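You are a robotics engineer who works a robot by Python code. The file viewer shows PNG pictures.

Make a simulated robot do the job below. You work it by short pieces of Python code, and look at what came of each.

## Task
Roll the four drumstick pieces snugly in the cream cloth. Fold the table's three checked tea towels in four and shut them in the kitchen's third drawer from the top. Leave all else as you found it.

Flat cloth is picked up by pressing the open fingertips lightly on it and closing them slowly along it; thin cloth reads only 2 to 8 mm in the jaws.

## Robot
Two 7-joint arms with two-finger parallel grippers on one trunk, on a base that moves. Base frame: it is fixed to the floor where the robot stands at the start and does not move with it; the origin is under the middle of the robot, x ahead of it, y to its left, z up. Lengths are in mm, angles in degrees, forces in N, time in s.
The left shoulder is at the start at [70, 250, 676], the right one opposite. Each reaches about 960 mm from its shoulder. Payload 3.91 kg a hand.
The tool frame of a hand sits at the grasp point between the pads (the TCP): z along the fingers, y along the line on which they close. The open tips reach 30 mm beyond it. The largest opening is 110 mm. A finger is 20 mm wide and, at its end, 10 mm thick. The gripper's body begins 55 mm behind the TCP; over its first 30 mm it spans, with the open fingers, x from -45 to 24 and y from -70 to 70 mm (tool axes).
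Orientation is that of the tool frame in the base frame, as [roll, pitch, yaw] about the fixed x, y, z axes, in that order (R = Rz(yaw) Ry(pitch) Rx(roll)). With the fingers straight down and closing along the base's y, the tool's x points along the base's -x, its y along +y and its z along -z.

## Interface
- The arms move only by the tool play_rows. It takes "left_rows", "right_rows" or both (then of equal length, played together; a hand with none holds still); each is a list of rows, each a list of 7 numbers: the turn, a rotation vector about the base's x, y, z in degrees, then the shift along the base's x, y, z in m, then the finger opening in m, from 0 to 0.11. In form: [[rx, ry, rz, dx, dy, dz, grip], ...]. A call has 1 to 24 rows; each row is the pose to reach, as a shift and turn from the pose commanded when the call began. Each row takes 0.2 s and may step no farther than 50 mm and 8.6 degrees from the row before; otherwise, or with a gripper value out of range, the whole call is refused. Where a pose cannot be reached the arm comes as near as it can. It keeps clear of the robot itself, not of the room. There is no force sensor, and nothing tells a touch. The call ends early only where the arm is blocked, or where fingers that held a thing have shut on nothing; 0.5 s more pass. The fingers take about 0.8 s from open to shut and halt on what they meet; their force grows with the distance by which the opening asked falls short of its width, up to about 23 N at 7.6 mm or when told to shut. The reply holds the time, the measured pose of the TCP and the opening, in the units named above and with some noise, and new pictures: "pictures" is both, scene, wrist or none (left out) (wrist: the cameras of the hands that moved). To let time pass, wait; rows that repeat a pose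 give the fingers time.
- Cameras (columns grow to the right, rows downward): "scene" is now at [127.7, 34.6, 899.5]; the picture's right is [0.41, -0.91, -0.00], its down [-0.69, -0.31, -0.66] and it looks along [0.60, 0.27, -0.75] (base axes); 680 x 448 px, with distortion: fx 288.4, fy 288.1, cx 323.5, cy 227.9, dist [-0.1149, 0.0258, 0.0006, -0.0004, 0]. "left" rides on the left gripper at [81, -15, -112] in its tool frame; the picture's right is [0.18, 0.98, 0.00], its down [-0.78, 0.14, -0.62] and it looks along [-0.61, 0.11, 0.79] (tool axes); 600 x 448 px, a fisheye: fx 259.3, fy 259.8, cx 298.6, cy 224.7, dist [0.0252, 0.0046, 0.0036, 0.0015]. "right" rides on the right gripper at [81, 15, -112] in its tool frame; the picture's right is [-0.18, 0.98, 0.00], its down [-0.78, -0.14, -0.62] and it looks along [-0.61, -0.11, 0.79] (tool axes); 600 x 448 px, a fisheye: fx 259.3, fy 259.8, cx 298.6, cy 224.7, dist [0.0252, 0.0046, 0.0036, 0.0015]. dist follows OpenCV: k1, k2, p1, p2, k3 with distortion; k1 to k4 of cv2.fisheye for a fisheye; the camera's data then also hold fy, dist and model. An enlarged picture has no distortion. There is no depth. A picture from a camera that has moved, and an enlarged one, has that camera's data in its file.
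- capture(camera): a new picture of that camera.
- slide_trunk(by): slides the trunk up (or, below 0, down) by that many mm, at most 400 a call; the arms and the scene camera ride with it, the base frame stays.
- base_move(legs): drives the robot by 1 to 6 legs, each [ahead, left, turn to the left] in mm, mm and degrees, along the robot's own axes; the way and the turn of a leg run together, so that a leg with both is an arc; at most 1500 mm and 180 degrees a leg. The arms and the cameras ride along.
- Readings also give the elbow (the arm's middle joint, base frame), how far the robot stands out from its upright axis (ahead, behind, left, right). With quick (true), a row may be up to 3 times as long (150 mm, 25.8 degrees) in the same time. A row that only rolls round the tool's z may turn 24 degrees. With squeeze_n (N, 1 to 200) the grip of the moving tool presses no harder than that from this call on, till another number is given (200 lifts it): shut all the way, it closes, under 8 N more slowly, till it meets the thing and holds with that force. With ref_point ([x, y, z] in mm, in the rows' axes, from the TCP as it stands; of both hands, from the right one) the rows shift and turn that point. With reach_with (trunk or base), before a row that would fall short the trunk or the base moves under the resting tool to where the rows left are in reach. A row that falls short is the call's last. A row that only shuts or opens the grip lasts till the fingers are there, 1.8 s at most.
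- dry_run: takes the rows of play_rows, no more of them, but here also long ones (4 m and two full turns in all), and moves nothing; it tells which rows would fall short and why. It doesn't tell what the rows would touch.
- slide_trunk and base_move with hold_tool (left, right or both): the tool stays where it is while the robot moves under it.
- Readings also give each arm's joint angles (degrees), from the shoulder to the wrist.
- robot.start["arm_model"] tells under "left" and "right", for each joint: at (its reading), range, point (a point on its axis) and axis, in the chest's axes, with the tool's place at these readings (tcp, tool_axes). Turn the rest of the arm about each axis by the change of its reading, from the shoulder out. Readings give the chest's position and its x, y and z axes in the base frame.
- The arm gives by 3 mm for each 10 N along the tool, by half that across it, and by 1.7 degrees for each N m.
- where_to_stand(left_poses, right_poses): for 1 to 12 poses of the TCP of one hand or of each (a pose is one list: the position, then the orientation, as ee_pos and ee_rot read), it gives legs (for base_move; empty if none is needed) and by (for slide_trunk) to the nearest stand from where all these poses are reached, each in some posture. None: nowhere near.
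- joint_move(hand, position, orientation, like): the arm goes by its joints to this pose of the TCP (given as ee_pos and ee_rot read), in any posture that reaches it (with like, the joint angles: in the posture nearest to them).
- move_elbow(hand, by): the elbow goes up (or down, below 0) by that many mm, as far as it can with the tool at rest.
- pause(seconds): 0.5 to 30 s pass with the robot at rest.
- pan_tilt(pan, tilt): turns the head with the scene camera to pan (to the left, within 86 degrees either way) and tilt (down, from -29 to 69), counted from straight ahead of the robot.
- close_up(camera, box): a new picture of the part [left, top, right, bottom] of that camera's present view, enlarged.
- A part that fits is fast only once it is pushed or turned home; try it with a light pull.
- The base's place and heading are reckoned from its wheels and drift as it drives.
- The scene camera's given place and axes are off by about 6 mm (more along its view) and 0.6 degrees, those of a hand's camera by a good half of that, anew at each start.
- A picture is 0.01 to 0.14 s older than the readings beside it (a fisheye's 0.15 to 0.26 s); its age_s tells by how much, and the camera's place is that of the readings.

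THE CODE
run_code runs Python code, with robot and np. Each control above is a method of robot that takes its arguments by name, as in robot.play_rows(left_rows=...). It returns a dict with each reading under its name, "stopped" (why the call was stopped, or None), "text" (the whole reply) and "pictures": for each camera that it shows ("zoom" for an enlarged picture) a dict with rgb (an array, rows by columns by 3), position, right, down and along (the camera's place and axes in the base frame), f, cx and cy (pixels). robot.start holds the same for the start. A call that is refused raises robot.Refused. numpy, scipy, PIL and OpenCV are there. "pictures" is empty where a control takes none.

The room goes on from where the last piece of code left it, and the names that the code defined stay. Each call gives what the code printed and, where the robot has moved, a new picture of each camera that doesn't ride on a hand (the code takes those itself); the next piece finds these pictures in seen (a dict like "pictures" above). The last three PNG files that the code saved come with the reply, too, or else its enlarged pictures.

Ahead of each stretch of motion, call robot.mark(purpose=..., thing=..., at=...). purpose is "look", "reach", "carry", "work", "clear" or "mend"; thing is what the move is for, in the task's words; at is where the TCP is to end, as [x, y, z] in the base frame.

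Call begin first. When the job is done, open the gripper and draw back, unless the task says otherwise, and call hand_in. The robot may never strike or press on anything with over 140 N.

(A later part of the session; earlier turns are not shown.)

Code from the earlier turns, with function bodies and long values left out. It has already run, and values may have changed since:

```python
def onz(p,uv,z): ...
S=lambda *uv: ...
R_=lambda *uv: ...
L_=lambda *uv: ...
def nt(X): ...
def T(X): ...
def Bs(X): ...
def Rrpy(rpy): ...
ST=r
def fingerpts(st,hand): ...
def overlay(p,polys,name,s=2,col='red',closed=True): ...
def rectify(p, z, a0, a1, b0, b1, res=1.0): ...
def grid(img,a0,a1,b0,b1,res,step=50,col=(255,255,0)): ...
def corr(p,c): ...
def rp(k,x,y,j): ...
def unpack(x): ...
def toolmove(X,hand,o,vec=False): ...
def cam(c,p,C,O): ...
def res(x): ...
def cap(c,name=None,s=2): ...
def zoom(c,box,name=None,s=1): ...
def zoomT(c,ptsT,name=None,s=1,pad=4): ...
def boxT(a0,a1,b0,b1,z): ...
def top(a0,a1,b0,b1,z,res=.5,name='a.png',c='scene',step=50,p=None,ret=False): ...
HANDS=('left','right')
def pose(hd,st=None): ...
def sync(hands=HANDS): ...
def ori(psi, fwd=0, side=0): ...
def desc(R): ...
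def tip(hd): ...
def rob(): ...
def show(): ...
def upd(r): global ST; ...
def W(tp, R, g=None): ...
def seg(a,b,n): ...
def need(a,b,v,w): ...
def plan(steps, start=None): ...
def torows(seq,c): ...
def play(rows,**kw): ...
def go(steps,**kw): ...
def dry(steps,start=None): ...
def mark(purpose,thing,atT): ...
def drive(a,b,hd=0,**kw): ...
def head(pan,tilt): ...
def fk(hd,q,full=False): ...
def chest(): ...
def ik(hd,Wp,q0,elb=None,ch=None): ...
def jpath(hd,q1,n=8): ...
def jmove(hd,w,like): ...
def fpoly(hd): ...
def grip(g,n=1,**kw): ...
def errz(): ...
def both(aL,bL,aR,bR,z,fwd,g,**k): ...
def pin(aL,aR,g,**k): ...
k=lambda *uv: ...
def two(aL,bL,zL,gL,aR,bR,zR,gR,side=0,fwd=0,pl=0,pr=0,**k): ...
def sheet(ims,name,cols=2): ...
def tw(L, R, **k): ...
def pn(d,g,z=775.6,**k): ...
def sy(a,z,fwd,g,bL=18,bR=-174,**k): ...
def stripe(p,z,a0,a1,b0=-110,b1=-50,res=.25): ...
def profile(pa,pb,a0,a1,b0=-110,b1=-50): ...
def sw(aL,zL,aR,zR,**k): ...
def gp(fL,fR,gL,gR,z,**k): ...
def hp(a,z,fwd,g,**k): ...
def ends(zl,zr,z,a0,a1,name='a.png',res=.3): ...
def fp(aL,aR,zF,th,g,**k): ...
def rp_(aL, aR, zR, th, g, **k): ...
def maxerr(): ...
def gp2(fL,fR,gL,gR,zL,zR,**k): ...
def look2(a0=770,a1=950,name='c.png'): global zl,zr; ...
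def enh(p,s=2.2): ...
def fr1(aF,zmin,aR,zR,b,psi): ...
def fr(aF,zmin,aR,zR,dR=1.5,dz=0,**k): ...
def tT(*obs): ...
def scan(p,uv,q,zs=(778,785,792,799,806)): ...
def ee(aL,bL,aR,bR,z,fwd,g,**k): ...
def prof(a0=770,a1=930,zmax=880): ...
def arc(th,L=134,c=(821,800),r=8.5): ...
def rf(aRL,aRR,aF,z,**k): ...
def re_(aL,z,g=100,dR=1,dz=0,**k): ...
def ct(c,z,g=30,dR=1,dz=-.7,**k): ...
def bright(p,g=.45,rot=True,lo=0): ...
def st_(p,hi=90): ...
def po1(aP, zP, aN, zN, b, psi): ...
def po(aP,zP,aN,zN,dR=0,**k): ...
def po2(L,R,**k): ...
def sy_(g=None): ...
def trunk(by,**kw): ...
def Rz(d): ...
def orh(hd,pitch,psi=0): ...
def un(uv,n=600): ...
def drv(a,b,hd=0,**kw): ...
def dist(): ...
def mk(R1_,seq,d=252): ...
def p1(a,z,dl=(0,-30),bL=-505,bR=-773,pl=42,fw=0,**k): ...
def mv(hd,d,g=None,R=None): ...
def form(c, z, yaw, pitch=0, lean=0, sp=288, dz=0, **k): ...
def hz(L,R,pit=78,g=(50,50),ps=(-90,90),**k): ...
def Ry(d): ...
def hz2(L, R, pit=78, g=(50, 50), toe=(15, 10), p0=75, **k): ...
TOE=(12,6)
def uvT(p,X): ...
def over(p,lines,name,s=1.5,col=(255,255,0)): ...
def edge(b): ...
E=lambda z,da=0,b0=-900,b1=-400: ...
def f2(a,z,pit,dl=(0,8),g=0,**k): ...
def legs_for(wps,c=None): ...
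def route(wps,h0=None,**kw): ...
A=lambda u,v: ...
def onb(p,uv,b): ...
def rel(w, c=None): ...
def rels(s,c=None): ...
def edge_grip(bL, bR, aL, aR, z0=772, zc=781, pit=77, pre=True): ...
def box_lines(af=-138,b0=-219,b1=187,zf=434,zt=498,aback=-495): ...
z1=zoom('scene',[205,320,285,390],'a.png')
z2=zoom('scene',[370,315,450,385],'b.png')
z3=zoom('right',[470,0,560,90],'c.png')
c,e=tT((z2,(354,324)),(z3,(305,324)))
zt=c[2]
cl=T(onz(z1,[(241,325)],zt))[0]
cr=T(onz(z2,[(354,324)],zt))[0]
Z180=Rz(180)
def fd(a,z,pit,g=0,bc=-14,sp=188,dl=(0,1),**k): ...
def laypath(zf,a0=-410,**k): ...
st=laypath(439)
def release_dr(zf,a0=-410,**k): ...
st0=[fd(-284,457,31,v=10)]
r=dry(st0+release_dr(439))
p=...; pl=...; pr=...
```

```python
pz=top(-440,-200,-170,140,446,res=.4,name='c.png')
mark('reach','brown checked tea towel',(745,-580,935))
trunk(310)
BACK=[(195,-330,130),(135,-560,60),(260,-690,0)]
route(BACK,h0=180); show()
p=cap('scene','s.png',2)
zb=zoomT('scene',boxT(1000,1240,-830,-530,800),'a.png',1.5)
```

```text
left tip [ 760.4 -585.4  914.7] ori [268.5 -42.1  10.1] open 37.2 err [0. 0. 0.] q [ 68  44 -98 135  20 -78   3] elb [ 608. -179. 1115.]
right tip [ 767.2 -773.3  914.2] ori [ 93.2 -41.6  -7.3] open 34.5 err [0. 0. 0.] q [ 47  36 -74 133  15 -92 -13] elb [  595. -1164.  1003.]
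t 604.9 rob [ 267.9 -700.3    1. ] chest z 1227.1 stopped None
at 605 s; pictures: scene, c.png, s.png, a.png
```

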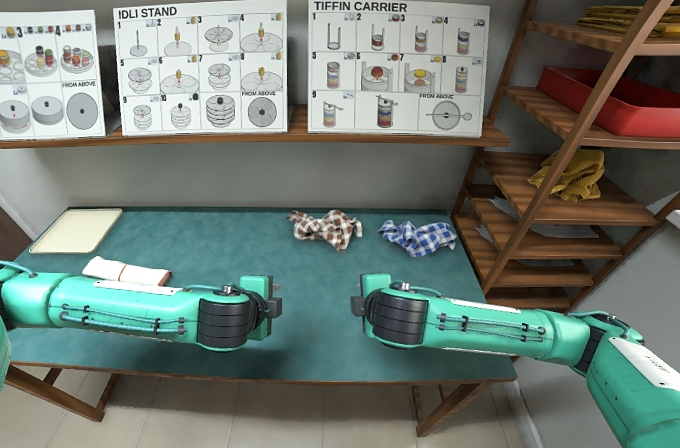

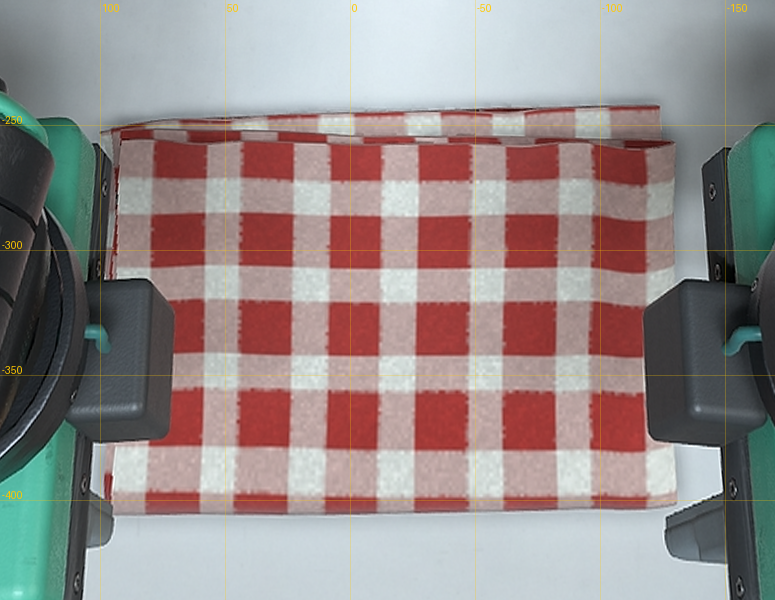

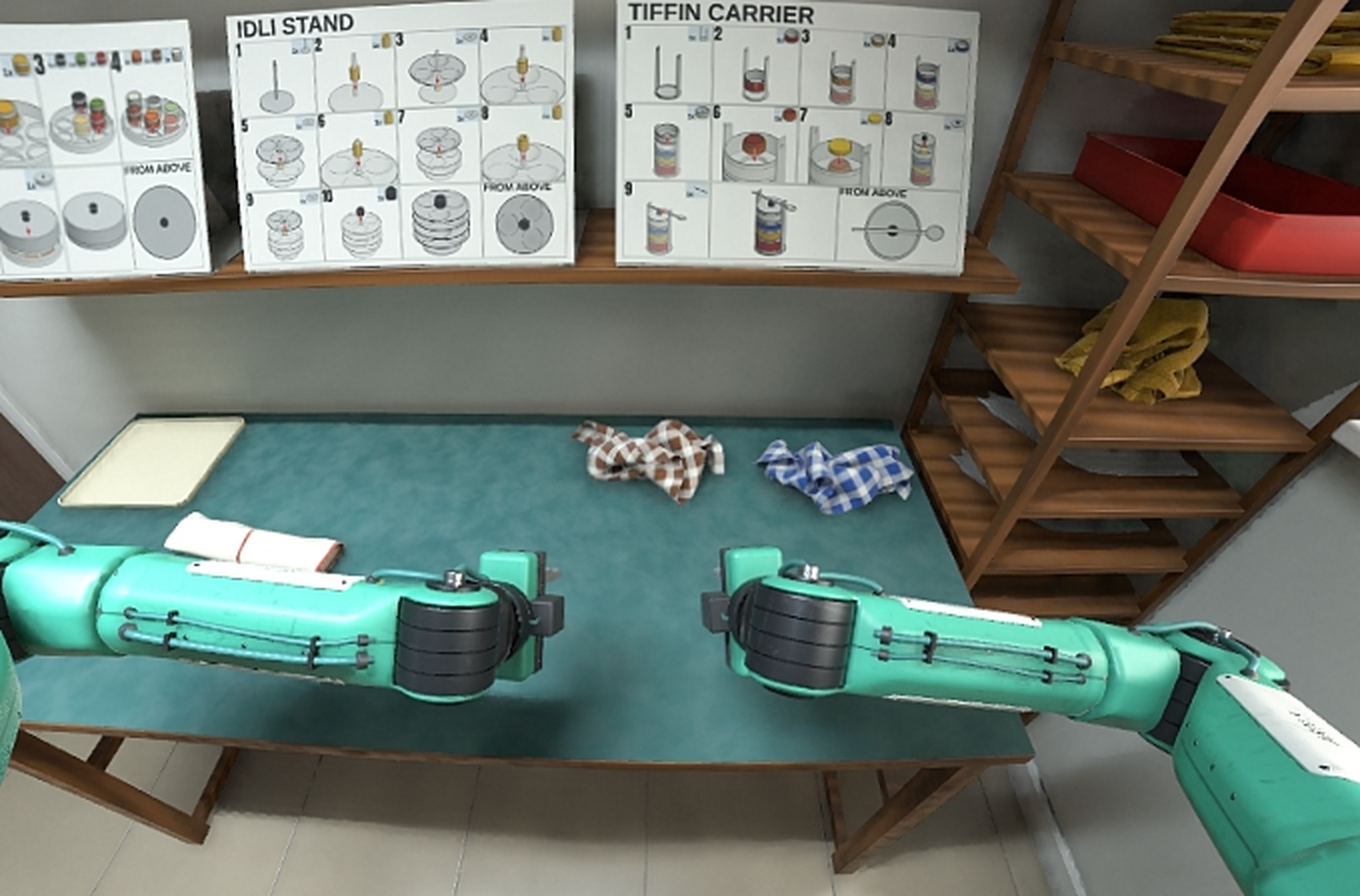

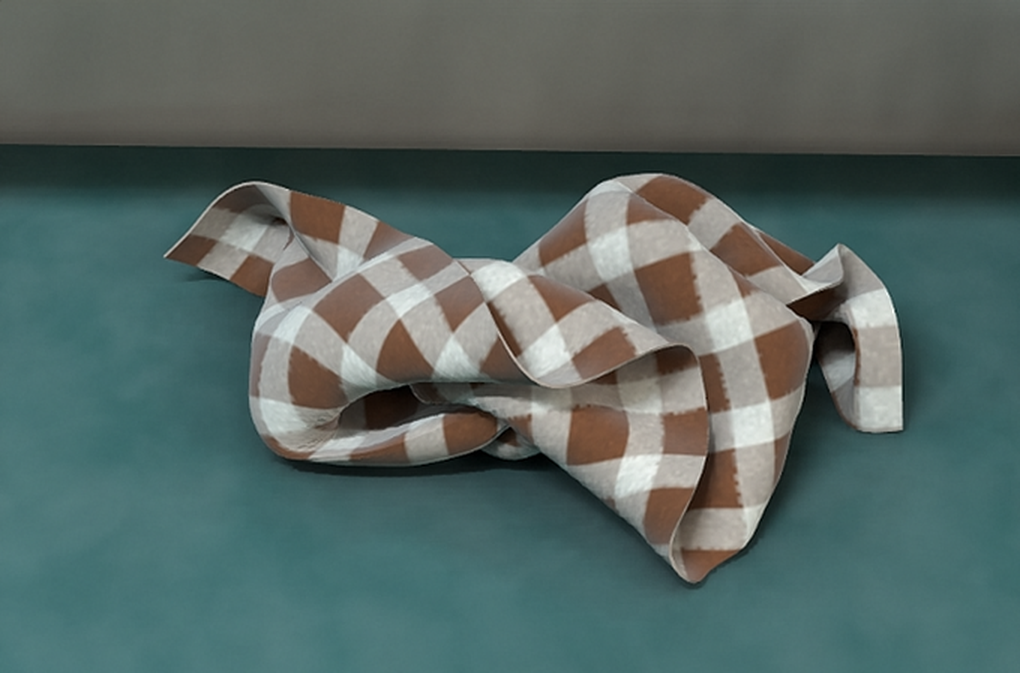

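```python
bx=boxT(1010,1220,-810,-540,790)+boxT(1010,1220,-810,-540,840) if isinstance(boxT(0,1,0,1,0),list) else np.vstack([boxT(1010,1220,-810,-540,780),boxT(1010,1220,-810,-540,840)])
zl=zoomT('left',bx,'l.png',1.7); zr=zoomT('right',bx,'r.png',1.7)
zf=zoomT('scene',boxT(1010,1110,-800,-670,790),'a.png',1.3)
```

```text
at 605 s; pictures: l.png, r.png, a.png
```

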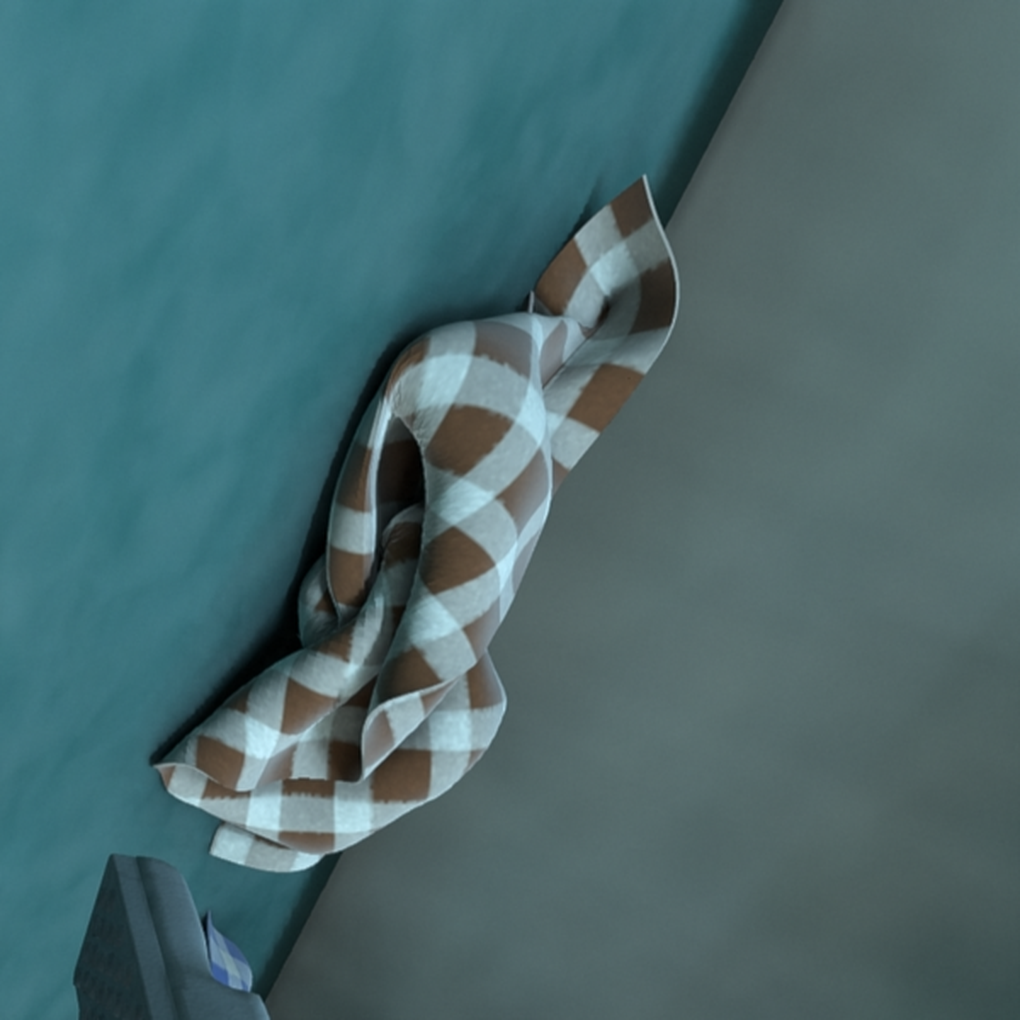

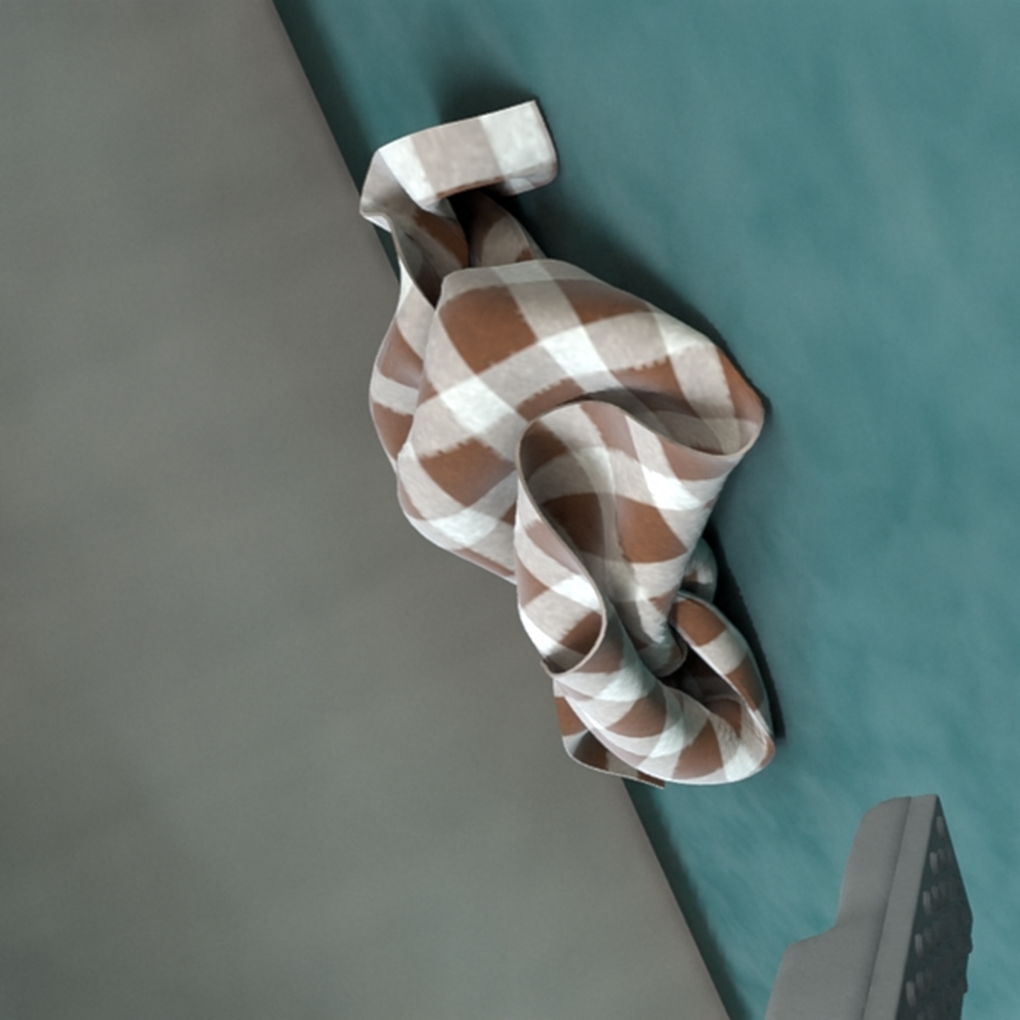

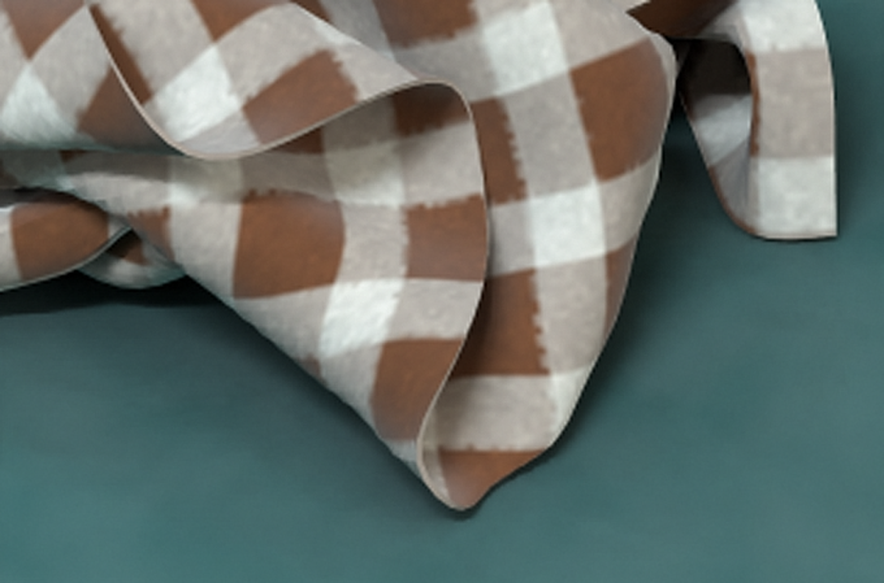

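```python
B=lambda u,v,s=1.7:((u+.5)/s-.5,(v+.5)/s-.5)
print('R corner',tT((zb,A(903,430)),(zr,B(535,100)),(zl,B(210,855))))
print('R tab inner bottom',tT((zb,A(858,428)),(zr,B(555,175))))
print('R white/grey boundary on edge',tT((zb,A(901,388)),(zr,B(478,117))))
print('R 2nd boundary',tT((zb,A(897,326)),(zr,B(410,135))))
print('R arch bend',tT((zb,A(885,290)),(zr,B(376,151))))
print('R arch top',tT((zb,A(840,245)),(zr,B(361,208))))
print('front tip',tT((zb,A(695,582)),(zr,B(762,425)),(zl,B(156,767))))
print('front edge1',tT((zb,A(672,548)),(zr,B(725,456))))
print('front edge2',tT((zb,A(706,455)),(zr,B(632,415))))
print('front right',tT((zb,A(750,545)),(zr,B(715,345))))
print('body right',tT((zb,A(810,330)),(zr,B(450,272))))
print('L corner',tT((zb,A(165,258)),(zl,B(644,176))))
pt=top(980,1240,-860,-520,785,res=.35,name='a.png',p=zb)
```

```text
R corner (array([1091.1, -811.8,  777.9]), [1.8, 0.7, 1.2])
R tab inner bottom (array([1081.1, -795.6,  786.3]), [0.2, 0.2])
R white/grey boundary on edge (array([1091.4, -811. ,  796.6]), [0.9, 0.9])
R 2nd boundary (array([1107.1, -809.5,  810.7]), [0.7, 0.7])
R arch bend (array([1119.3, -806.1,  816.5]), [1.0, 1.0])
R arch top (array([1138. , -791.5,  820.4]), [0.8, 0.8])
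front tip (array([1014.6, -735.6,  783.4]), [2.9, 1.8, 1.7])
front edge1 (array([1013.9, -730.7,  799.6]), [1.3, 1.3])
front edge2 (array([1045.5, -741.3,  808.2]), [0.4, 0.4])
front right (array([1026.4, -756. ,  785.7]), [0.5, 0.5])
body right (array([1093.5, -778.4,  821.4]), [1.0, 1.0])
L corner (array([1156.8, -549.7,  795.5]), [1.8, 1.8])
at 605 s; pictures: a.png
```

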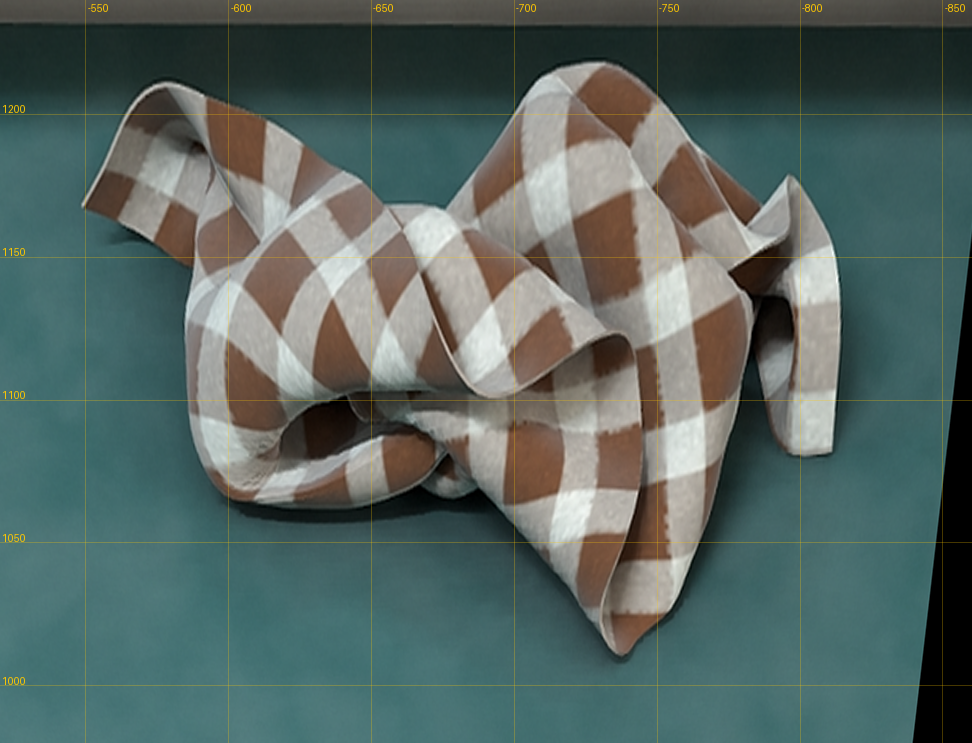

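```python
ap=[dict(right=W((930,-800,880),orh(0,30,45),32),left=W((870,-600,890),orh(0,32,-45),44),w=8.4),dict(right=W((1064,-805,838),orh(0,25,0),32),left=W((965,-620,865),orh(0,25,0),44),w=8.4)]
r=dry(ap+[dict(right=W((1090,-805,782),orh(0,25,0),32))])
if 'every row' in r['text']:
    mark('reach','brown checked tea towel',(1051,-805,865))
    go(ap); show()
    pr=cap('right'); zr=zoomT('right',np.vstack([boxT(1040,1150,-850,-750,778),boxT(1040,1150,-850,-750,830)])); 
    ft=[[(1090+da,b,780) for da in (-10,-5,0,5,10)] for b in (-789,-779,-821,-831)]
    over(zr,ft+[[(1091.1,-811.8,779),(1081.1,-795.6,786.3),(1091.4,-811,796.6)]],'r.png',1.5,(255,0,0))
    p=cap('scene','s.png',2)
```

```text
15 rows; every row is in reach
left tip [ 964.7 -620.7  864.8] ori [360.  -25.    0.1] open 43.2 err [-0.3 -0.7 -0.2] q [ 58  21 -69  88  39 -83  58] elb [ 659. -316. 1034.]
right tip [1063.5 -806.9  837.5] ori [  0.  -24.8   0.2] open 31.5 err [-0.4 -1.8 -0.5] q [ 50  10 -42  66  23 -81  34] elb [  657. -1000.   983.]
t 608.7 rob [ 267.9 -700.3    1. ] chest z 1226.6 stopped None
at 609 s; pictures: scene, r.png, s.png
```

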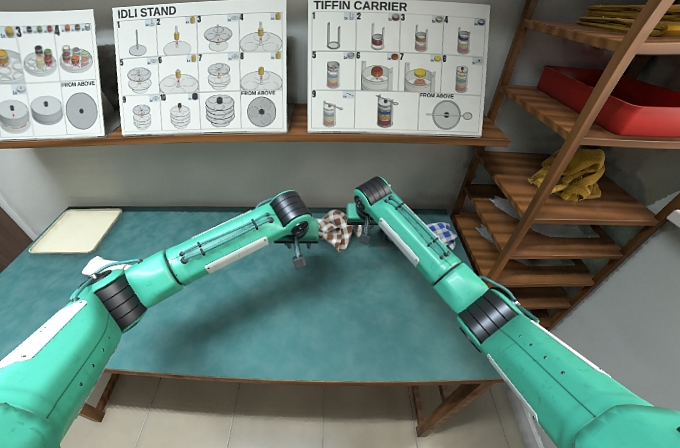

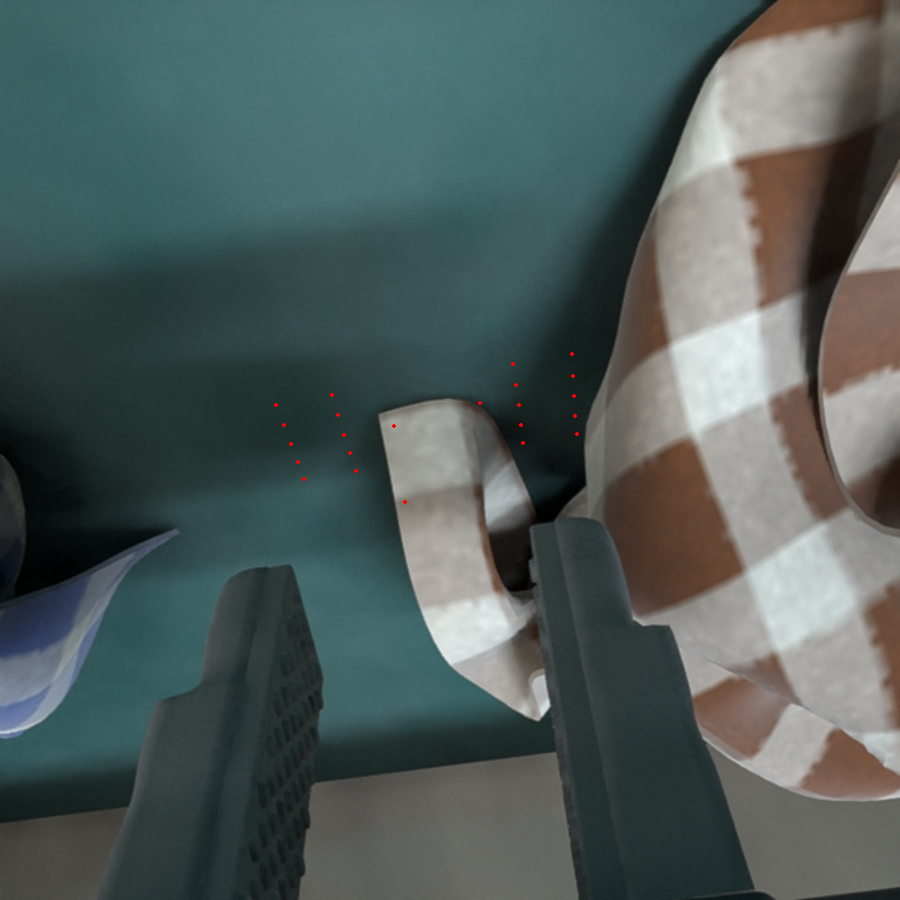

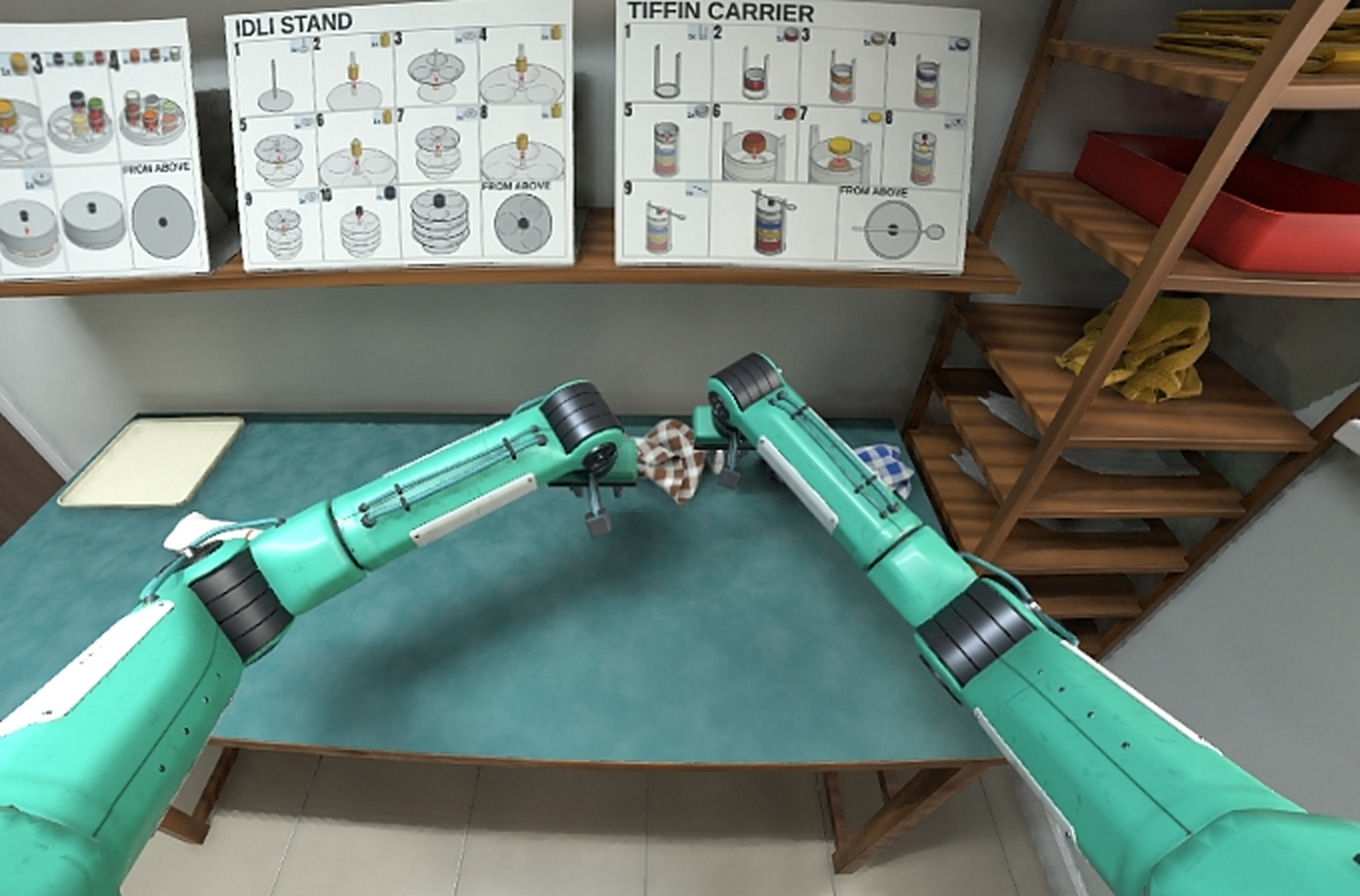

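```python
mark('reach','brown checked tea towel',(1078,-807,810))
go([dict(right=W((1091,-806.5,783),orh(0,25,0),32),v=22)])
grip(dict(right=0)); show()
zr=zoom('right',[200,90,400,290],'r.png')
if ST['right_opening']<9:
    mark('carry','brown checked tea towel',(1050,-850,850))
    go([dict(right=W((1066,-845,825),orh(10,25,40),0),left=W((975,-680,855),orh(-5,25,0),44),w=8.4)]); show()
    zl=zoomT('left',np.vstack([boxT(990,1110,-850,-680,778),boxT(990,1110,-850,-680,830)]),'l.png',1.5)
    zr2=zoomT('right',np.vstack([boxT(990,1110,-850,-680,778),boxT(990,1110,-850,-680,830)]),'r2.png',1.5)
```

```text
left tip [ 964.8 -620.5  864.8] ori [360.  -25.    0.1] open 43.2 err [-0.2 -0.5 -0.2] q [ 58  21 -69  88  39 -83  58] elb [ 659. -316. 1034.]
right tip [1090.4 -807.5  782.7] ori [  0.1 -24.9   0.2] open 2.2 err [-0.5 -0.8 -0.3] q [ 51   6 -42  53  22 -70  31] elb [ 663. -975.  987.]
t 611.1 rob [ 267.9 -700.3    1. ] chest z 1226.6 stopped None
left tip [ 973.7 -681.1  854.3] ori [355.5 -24.8   2.1] open 43.2 err [-1.3 -1.1 -0.7] q [ 59  14 -70  81  38 -81  55] elb [ 673. -364. 1031.]
right tip [1065.7 -846.7  825. ] ori [ 49.  -24.5  -4.3] open 1.9 err [-0.2 -1.8  0. ] q [ 52  19 -50  68  37 -73 -15] elb [  656. -1060.  1003.]
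t 613.4 rob [ 267.9 -700.3    1. ] chest z 1226.5 stopped None
at 613 s; pictures: scene, r.png, l.png, r2.png
```

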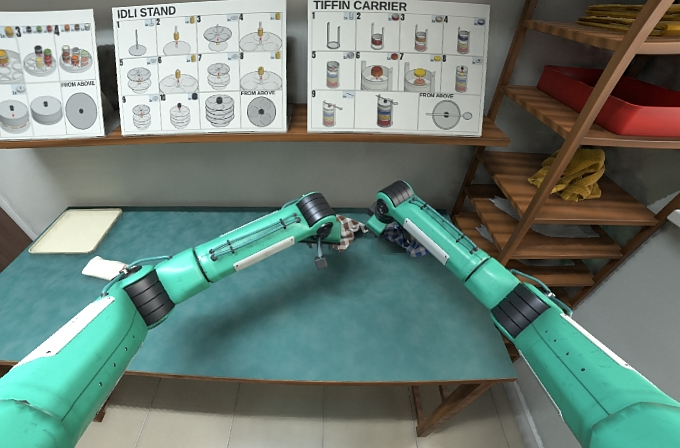

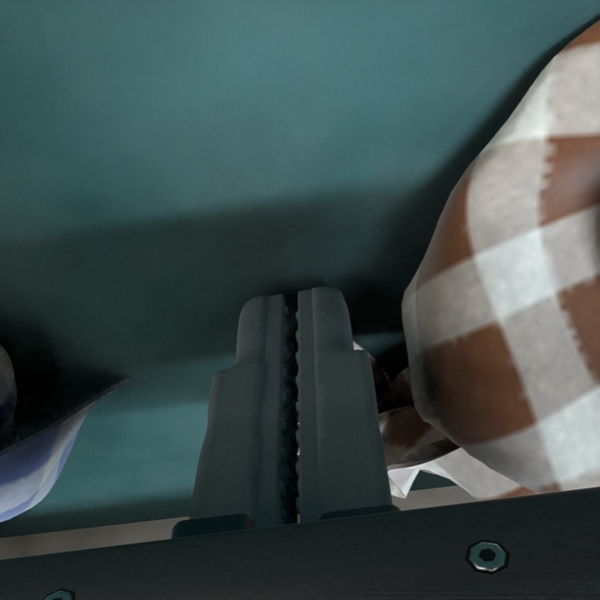

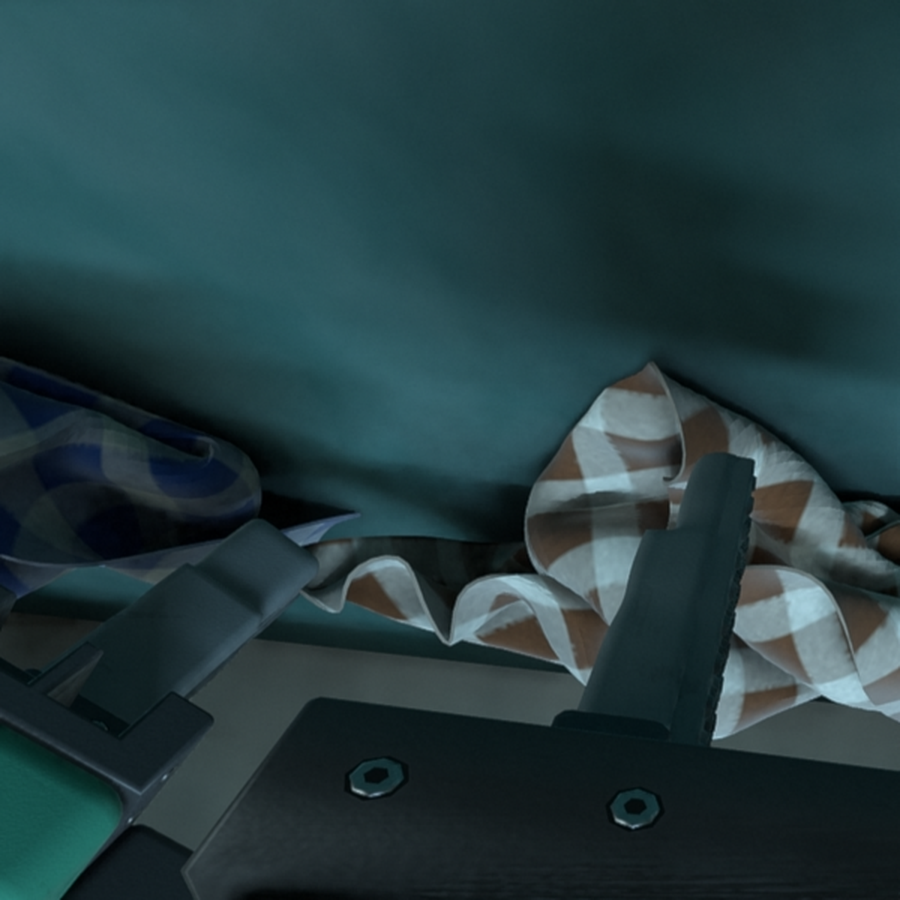

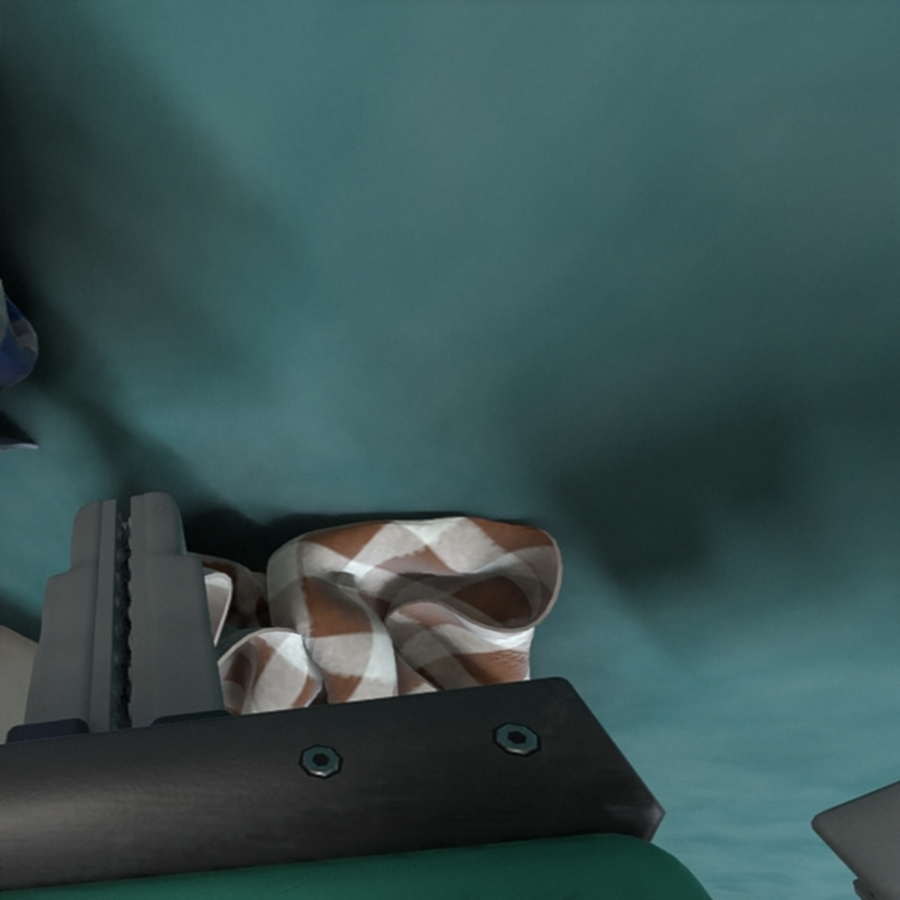

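```python
print(T(onz(zl,[A(652,363)],781)).round(1),T(onz(zr2,[A(545,528)],781)).round(1),tT((zl,A(652,363)),(zr2,A(548,530))))
print('edge up',tT((zl,A(680,440)),(zr2,A(545,615))),'right wall',tT((zl,A(600,392)),(zr2,A(455,518))))
zl=zoomT('left',np.vstack([boxT(990,1070,-790,-700,778),boxT(990,1070,-790,-700,820)]))
ft=[[(1022+da,b,780) for da in (-10,-5,0,5,10)] for b in (-720,-710,-770,-780)]
over(zl,ft,'l.png',1.5,(255,0,0))
```

```text
[[1014.2 -739.4  781. ]] [[1016.7 -743.2  781. ]] (array([1016.9, -740. ,  779. ]), [0.5, 0.5])
edge up (array([1023.9, -729.8,  799.3]), [1.4, 1.4]) right wall (array([1034.4, -757.4,  776.3]), [1.2, 1.2])
at 613 s; pictures: l.png
```

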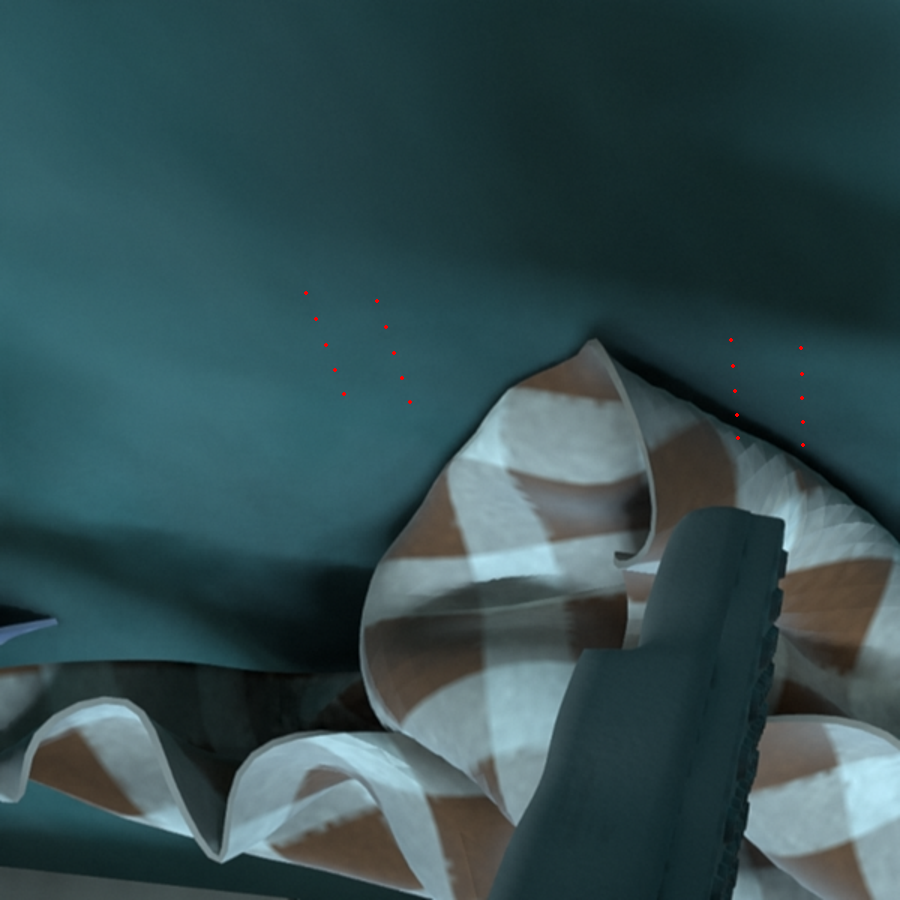

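```python
mark('reach','brown checked tea towel',(1016,-741,810))
st=[dict(left=W((1008,-738,828),orh(-5,25,5),46),v=30),dict(left=W((1028,-741,783.5),orh(-5,25,5),46),v=20)]
r=dry(st)
if 'every row' in r['text']:
    go(st); grip(dict(left=0)); show()
    zr2=zoomT('right',np.vstack([boxT(990,1110,-850,-680,778),boxT(990,1110,-850,-680,830)]),'r2.png',1.5)
    zl=zoom('left',[200,90,400,290],'l.png')
```

```text
6 rows; every row is in reach
left tip [1027.4 -741.8  783.4] ori [  0.4 -24.8   2. ] open 2.2 err [-0.6 -0.9 -0.1] q [ 59   0 -71  54  35 -68  54] elb [ 680. -463. 1025.]
right tip [1065.6 -847.   824.9] ori [ 49.  -24.5  -4.3] open 1.9 err [-0.3 -2.  -0.1] q [ 52  19 -50  68  37 -73 -15] elb [  656. -1060.  1003.]
t 616.0 rob [ 267.9 -700.3    1. ] chest z 1226.7 stopped None
at 616 s; pictures: scene, r2.png, l.png
```

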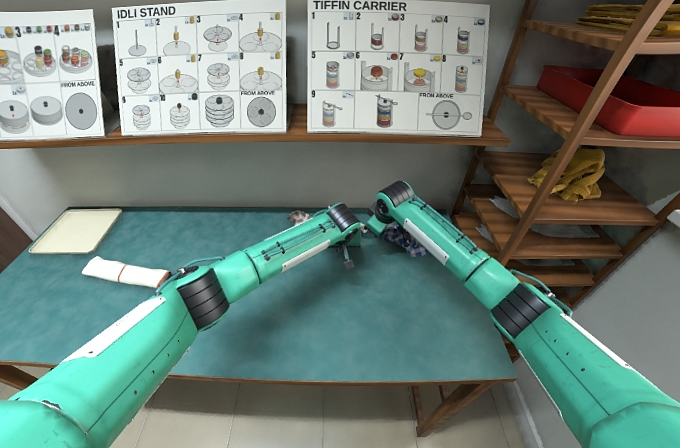

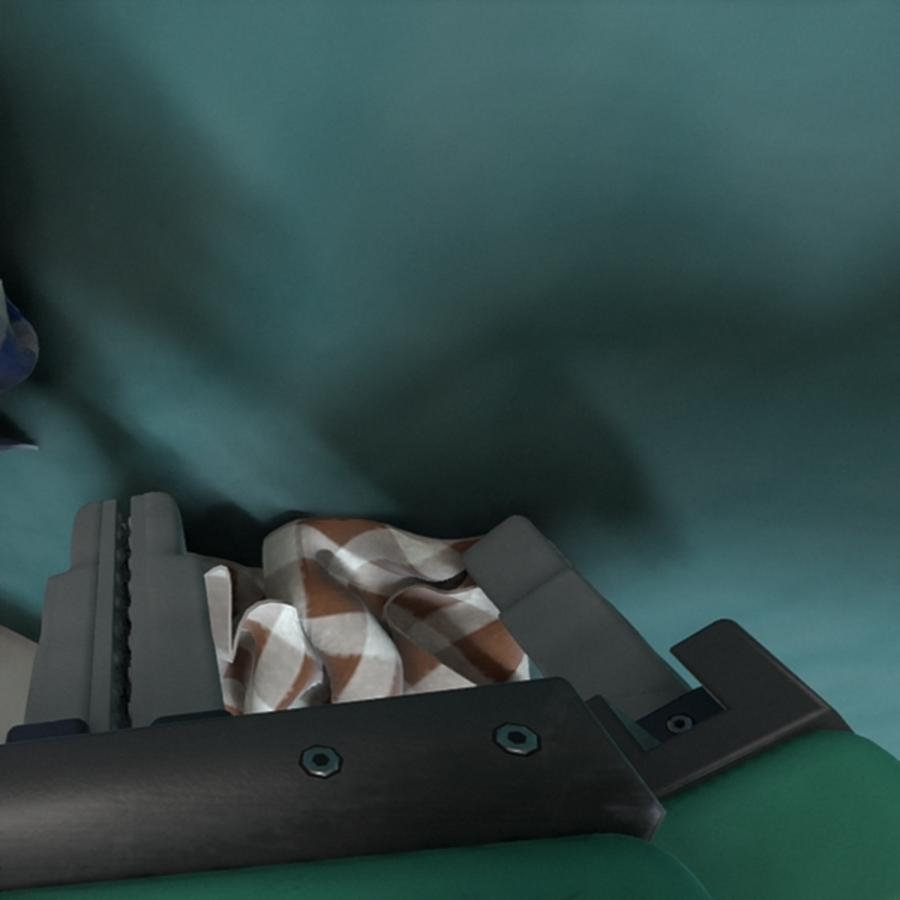

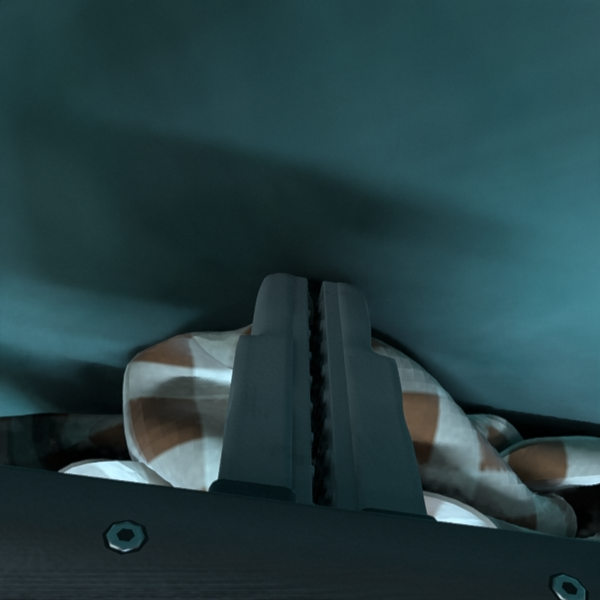

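```python
st=[tw((945,-690,870,-35,-22,0,0),(980,-840,890,72,-22,0,0),w=8.4),tw((835,-610,1000,-72,-16,0,0),(835,-810,1030,90,-16,0,0),w=8.4),tw((790,-580,1100,-90,-12,0,0),(790,-810,1140,90,-12,0,0),w=8.4)]
r=dry(st)
if 'every row' in r['text']:
    mark('carry','brown checked tea towel',(784,-580,1280))
    go(st); show()
    if min(ST['left_opening'],ST['right_opening'])>1: trunk(150); show()
    p=cap('scene','s.png',2)
```

```text
13 rows; every row is in reach
left tip [ 788.4 -581.1 1100.4] ori [270.  -11.9  -0.1] open 2.2 err [-1.5 -1.2  0.5] q [  90   35  -76  118   85 -101  -10] elb [ 667. -227. 1234.]
right tip [ 788.7 -810.9 1140.3] ori [ 90. -12.  -0.] open 1.6 err [-1.3 -0.9  0.3] q [  97   37  -77  117   90 -101   -9] elb [  677. -1167.  1272.]
t 619.5 rob [ 267.9 -700.3    1. ] chest z 1227.3 stopped None
left tip [ 788.7 -581.1 1249.2] ori [270.  -11.9  -0.1] open 2.2 err [0. 0. 0.] q [  91   35  -76  118   85 -101  -10] elb [ 667. -228. 1384.]
right tip [ 790.  -811.2 1289.6] ori [ 90. -12.  -0.] open 1.6 err [0. 0. 0.] q [  97   37  -77  117   91 -101   -9] elb [  677. -1167.  1421.]
t 621.9 rob [ 267.9 -700.3    1. ] chest z 1374.8 stopped None
at 622 s; pictures: scene, s.png
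```

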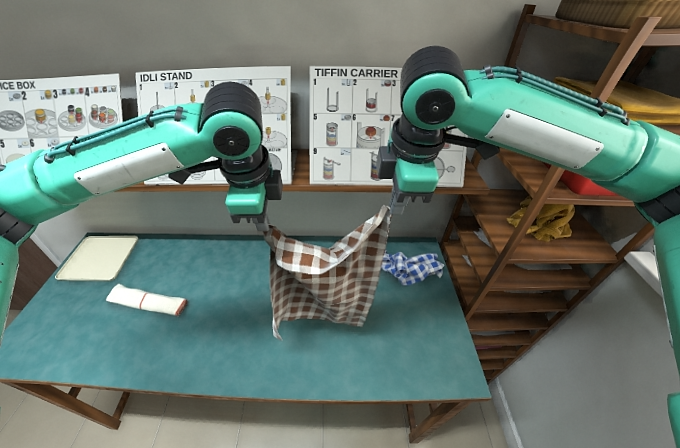

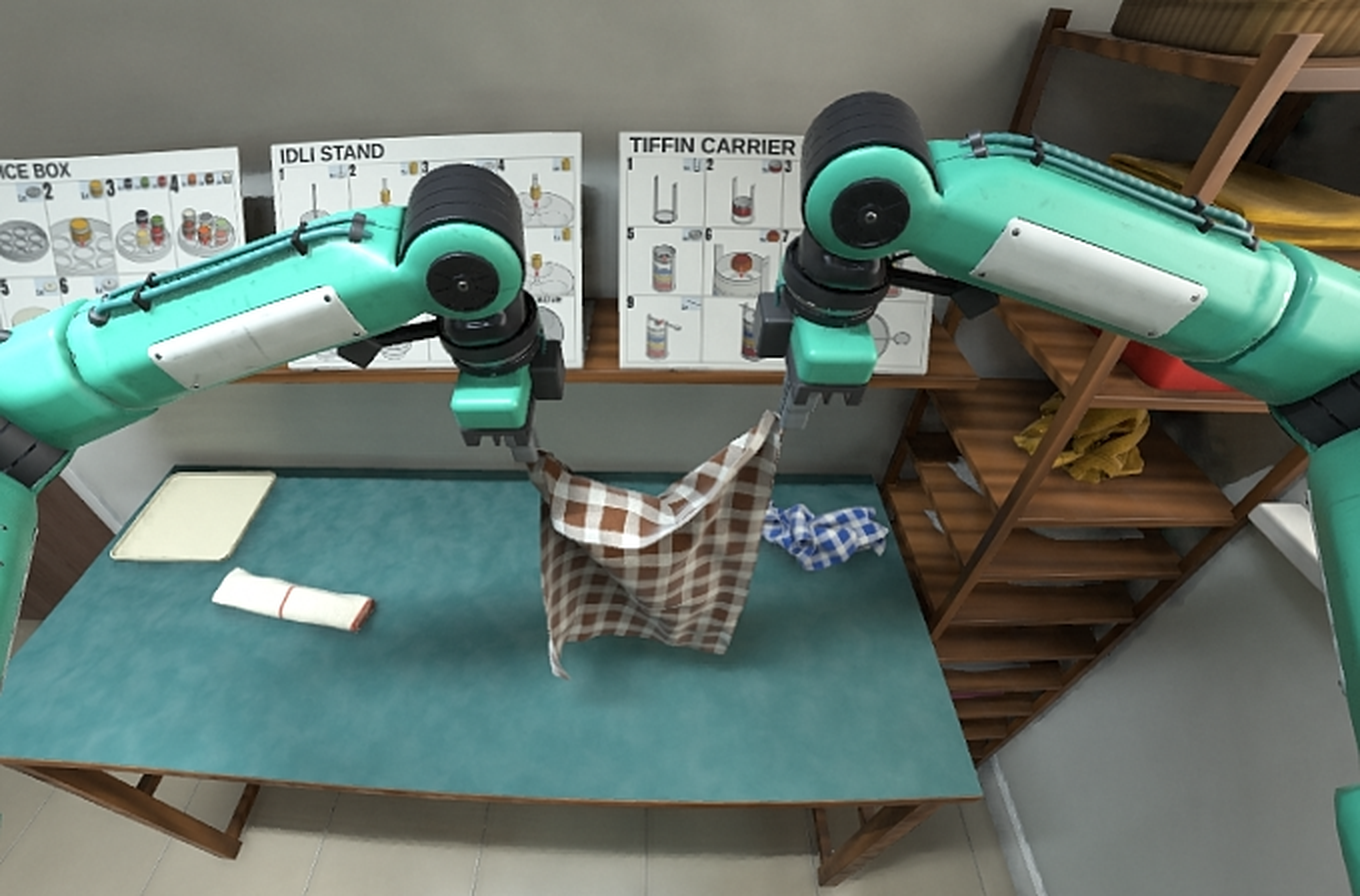

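```python
zs=zoom('scene',[240,190,420,350],'a.png',1.6)
pl=cap('left','l.png',1.5); pr=cap('right','r.png',1.5)
```

```text
at 626 s; pictures: a.png, l.png, r.png
```

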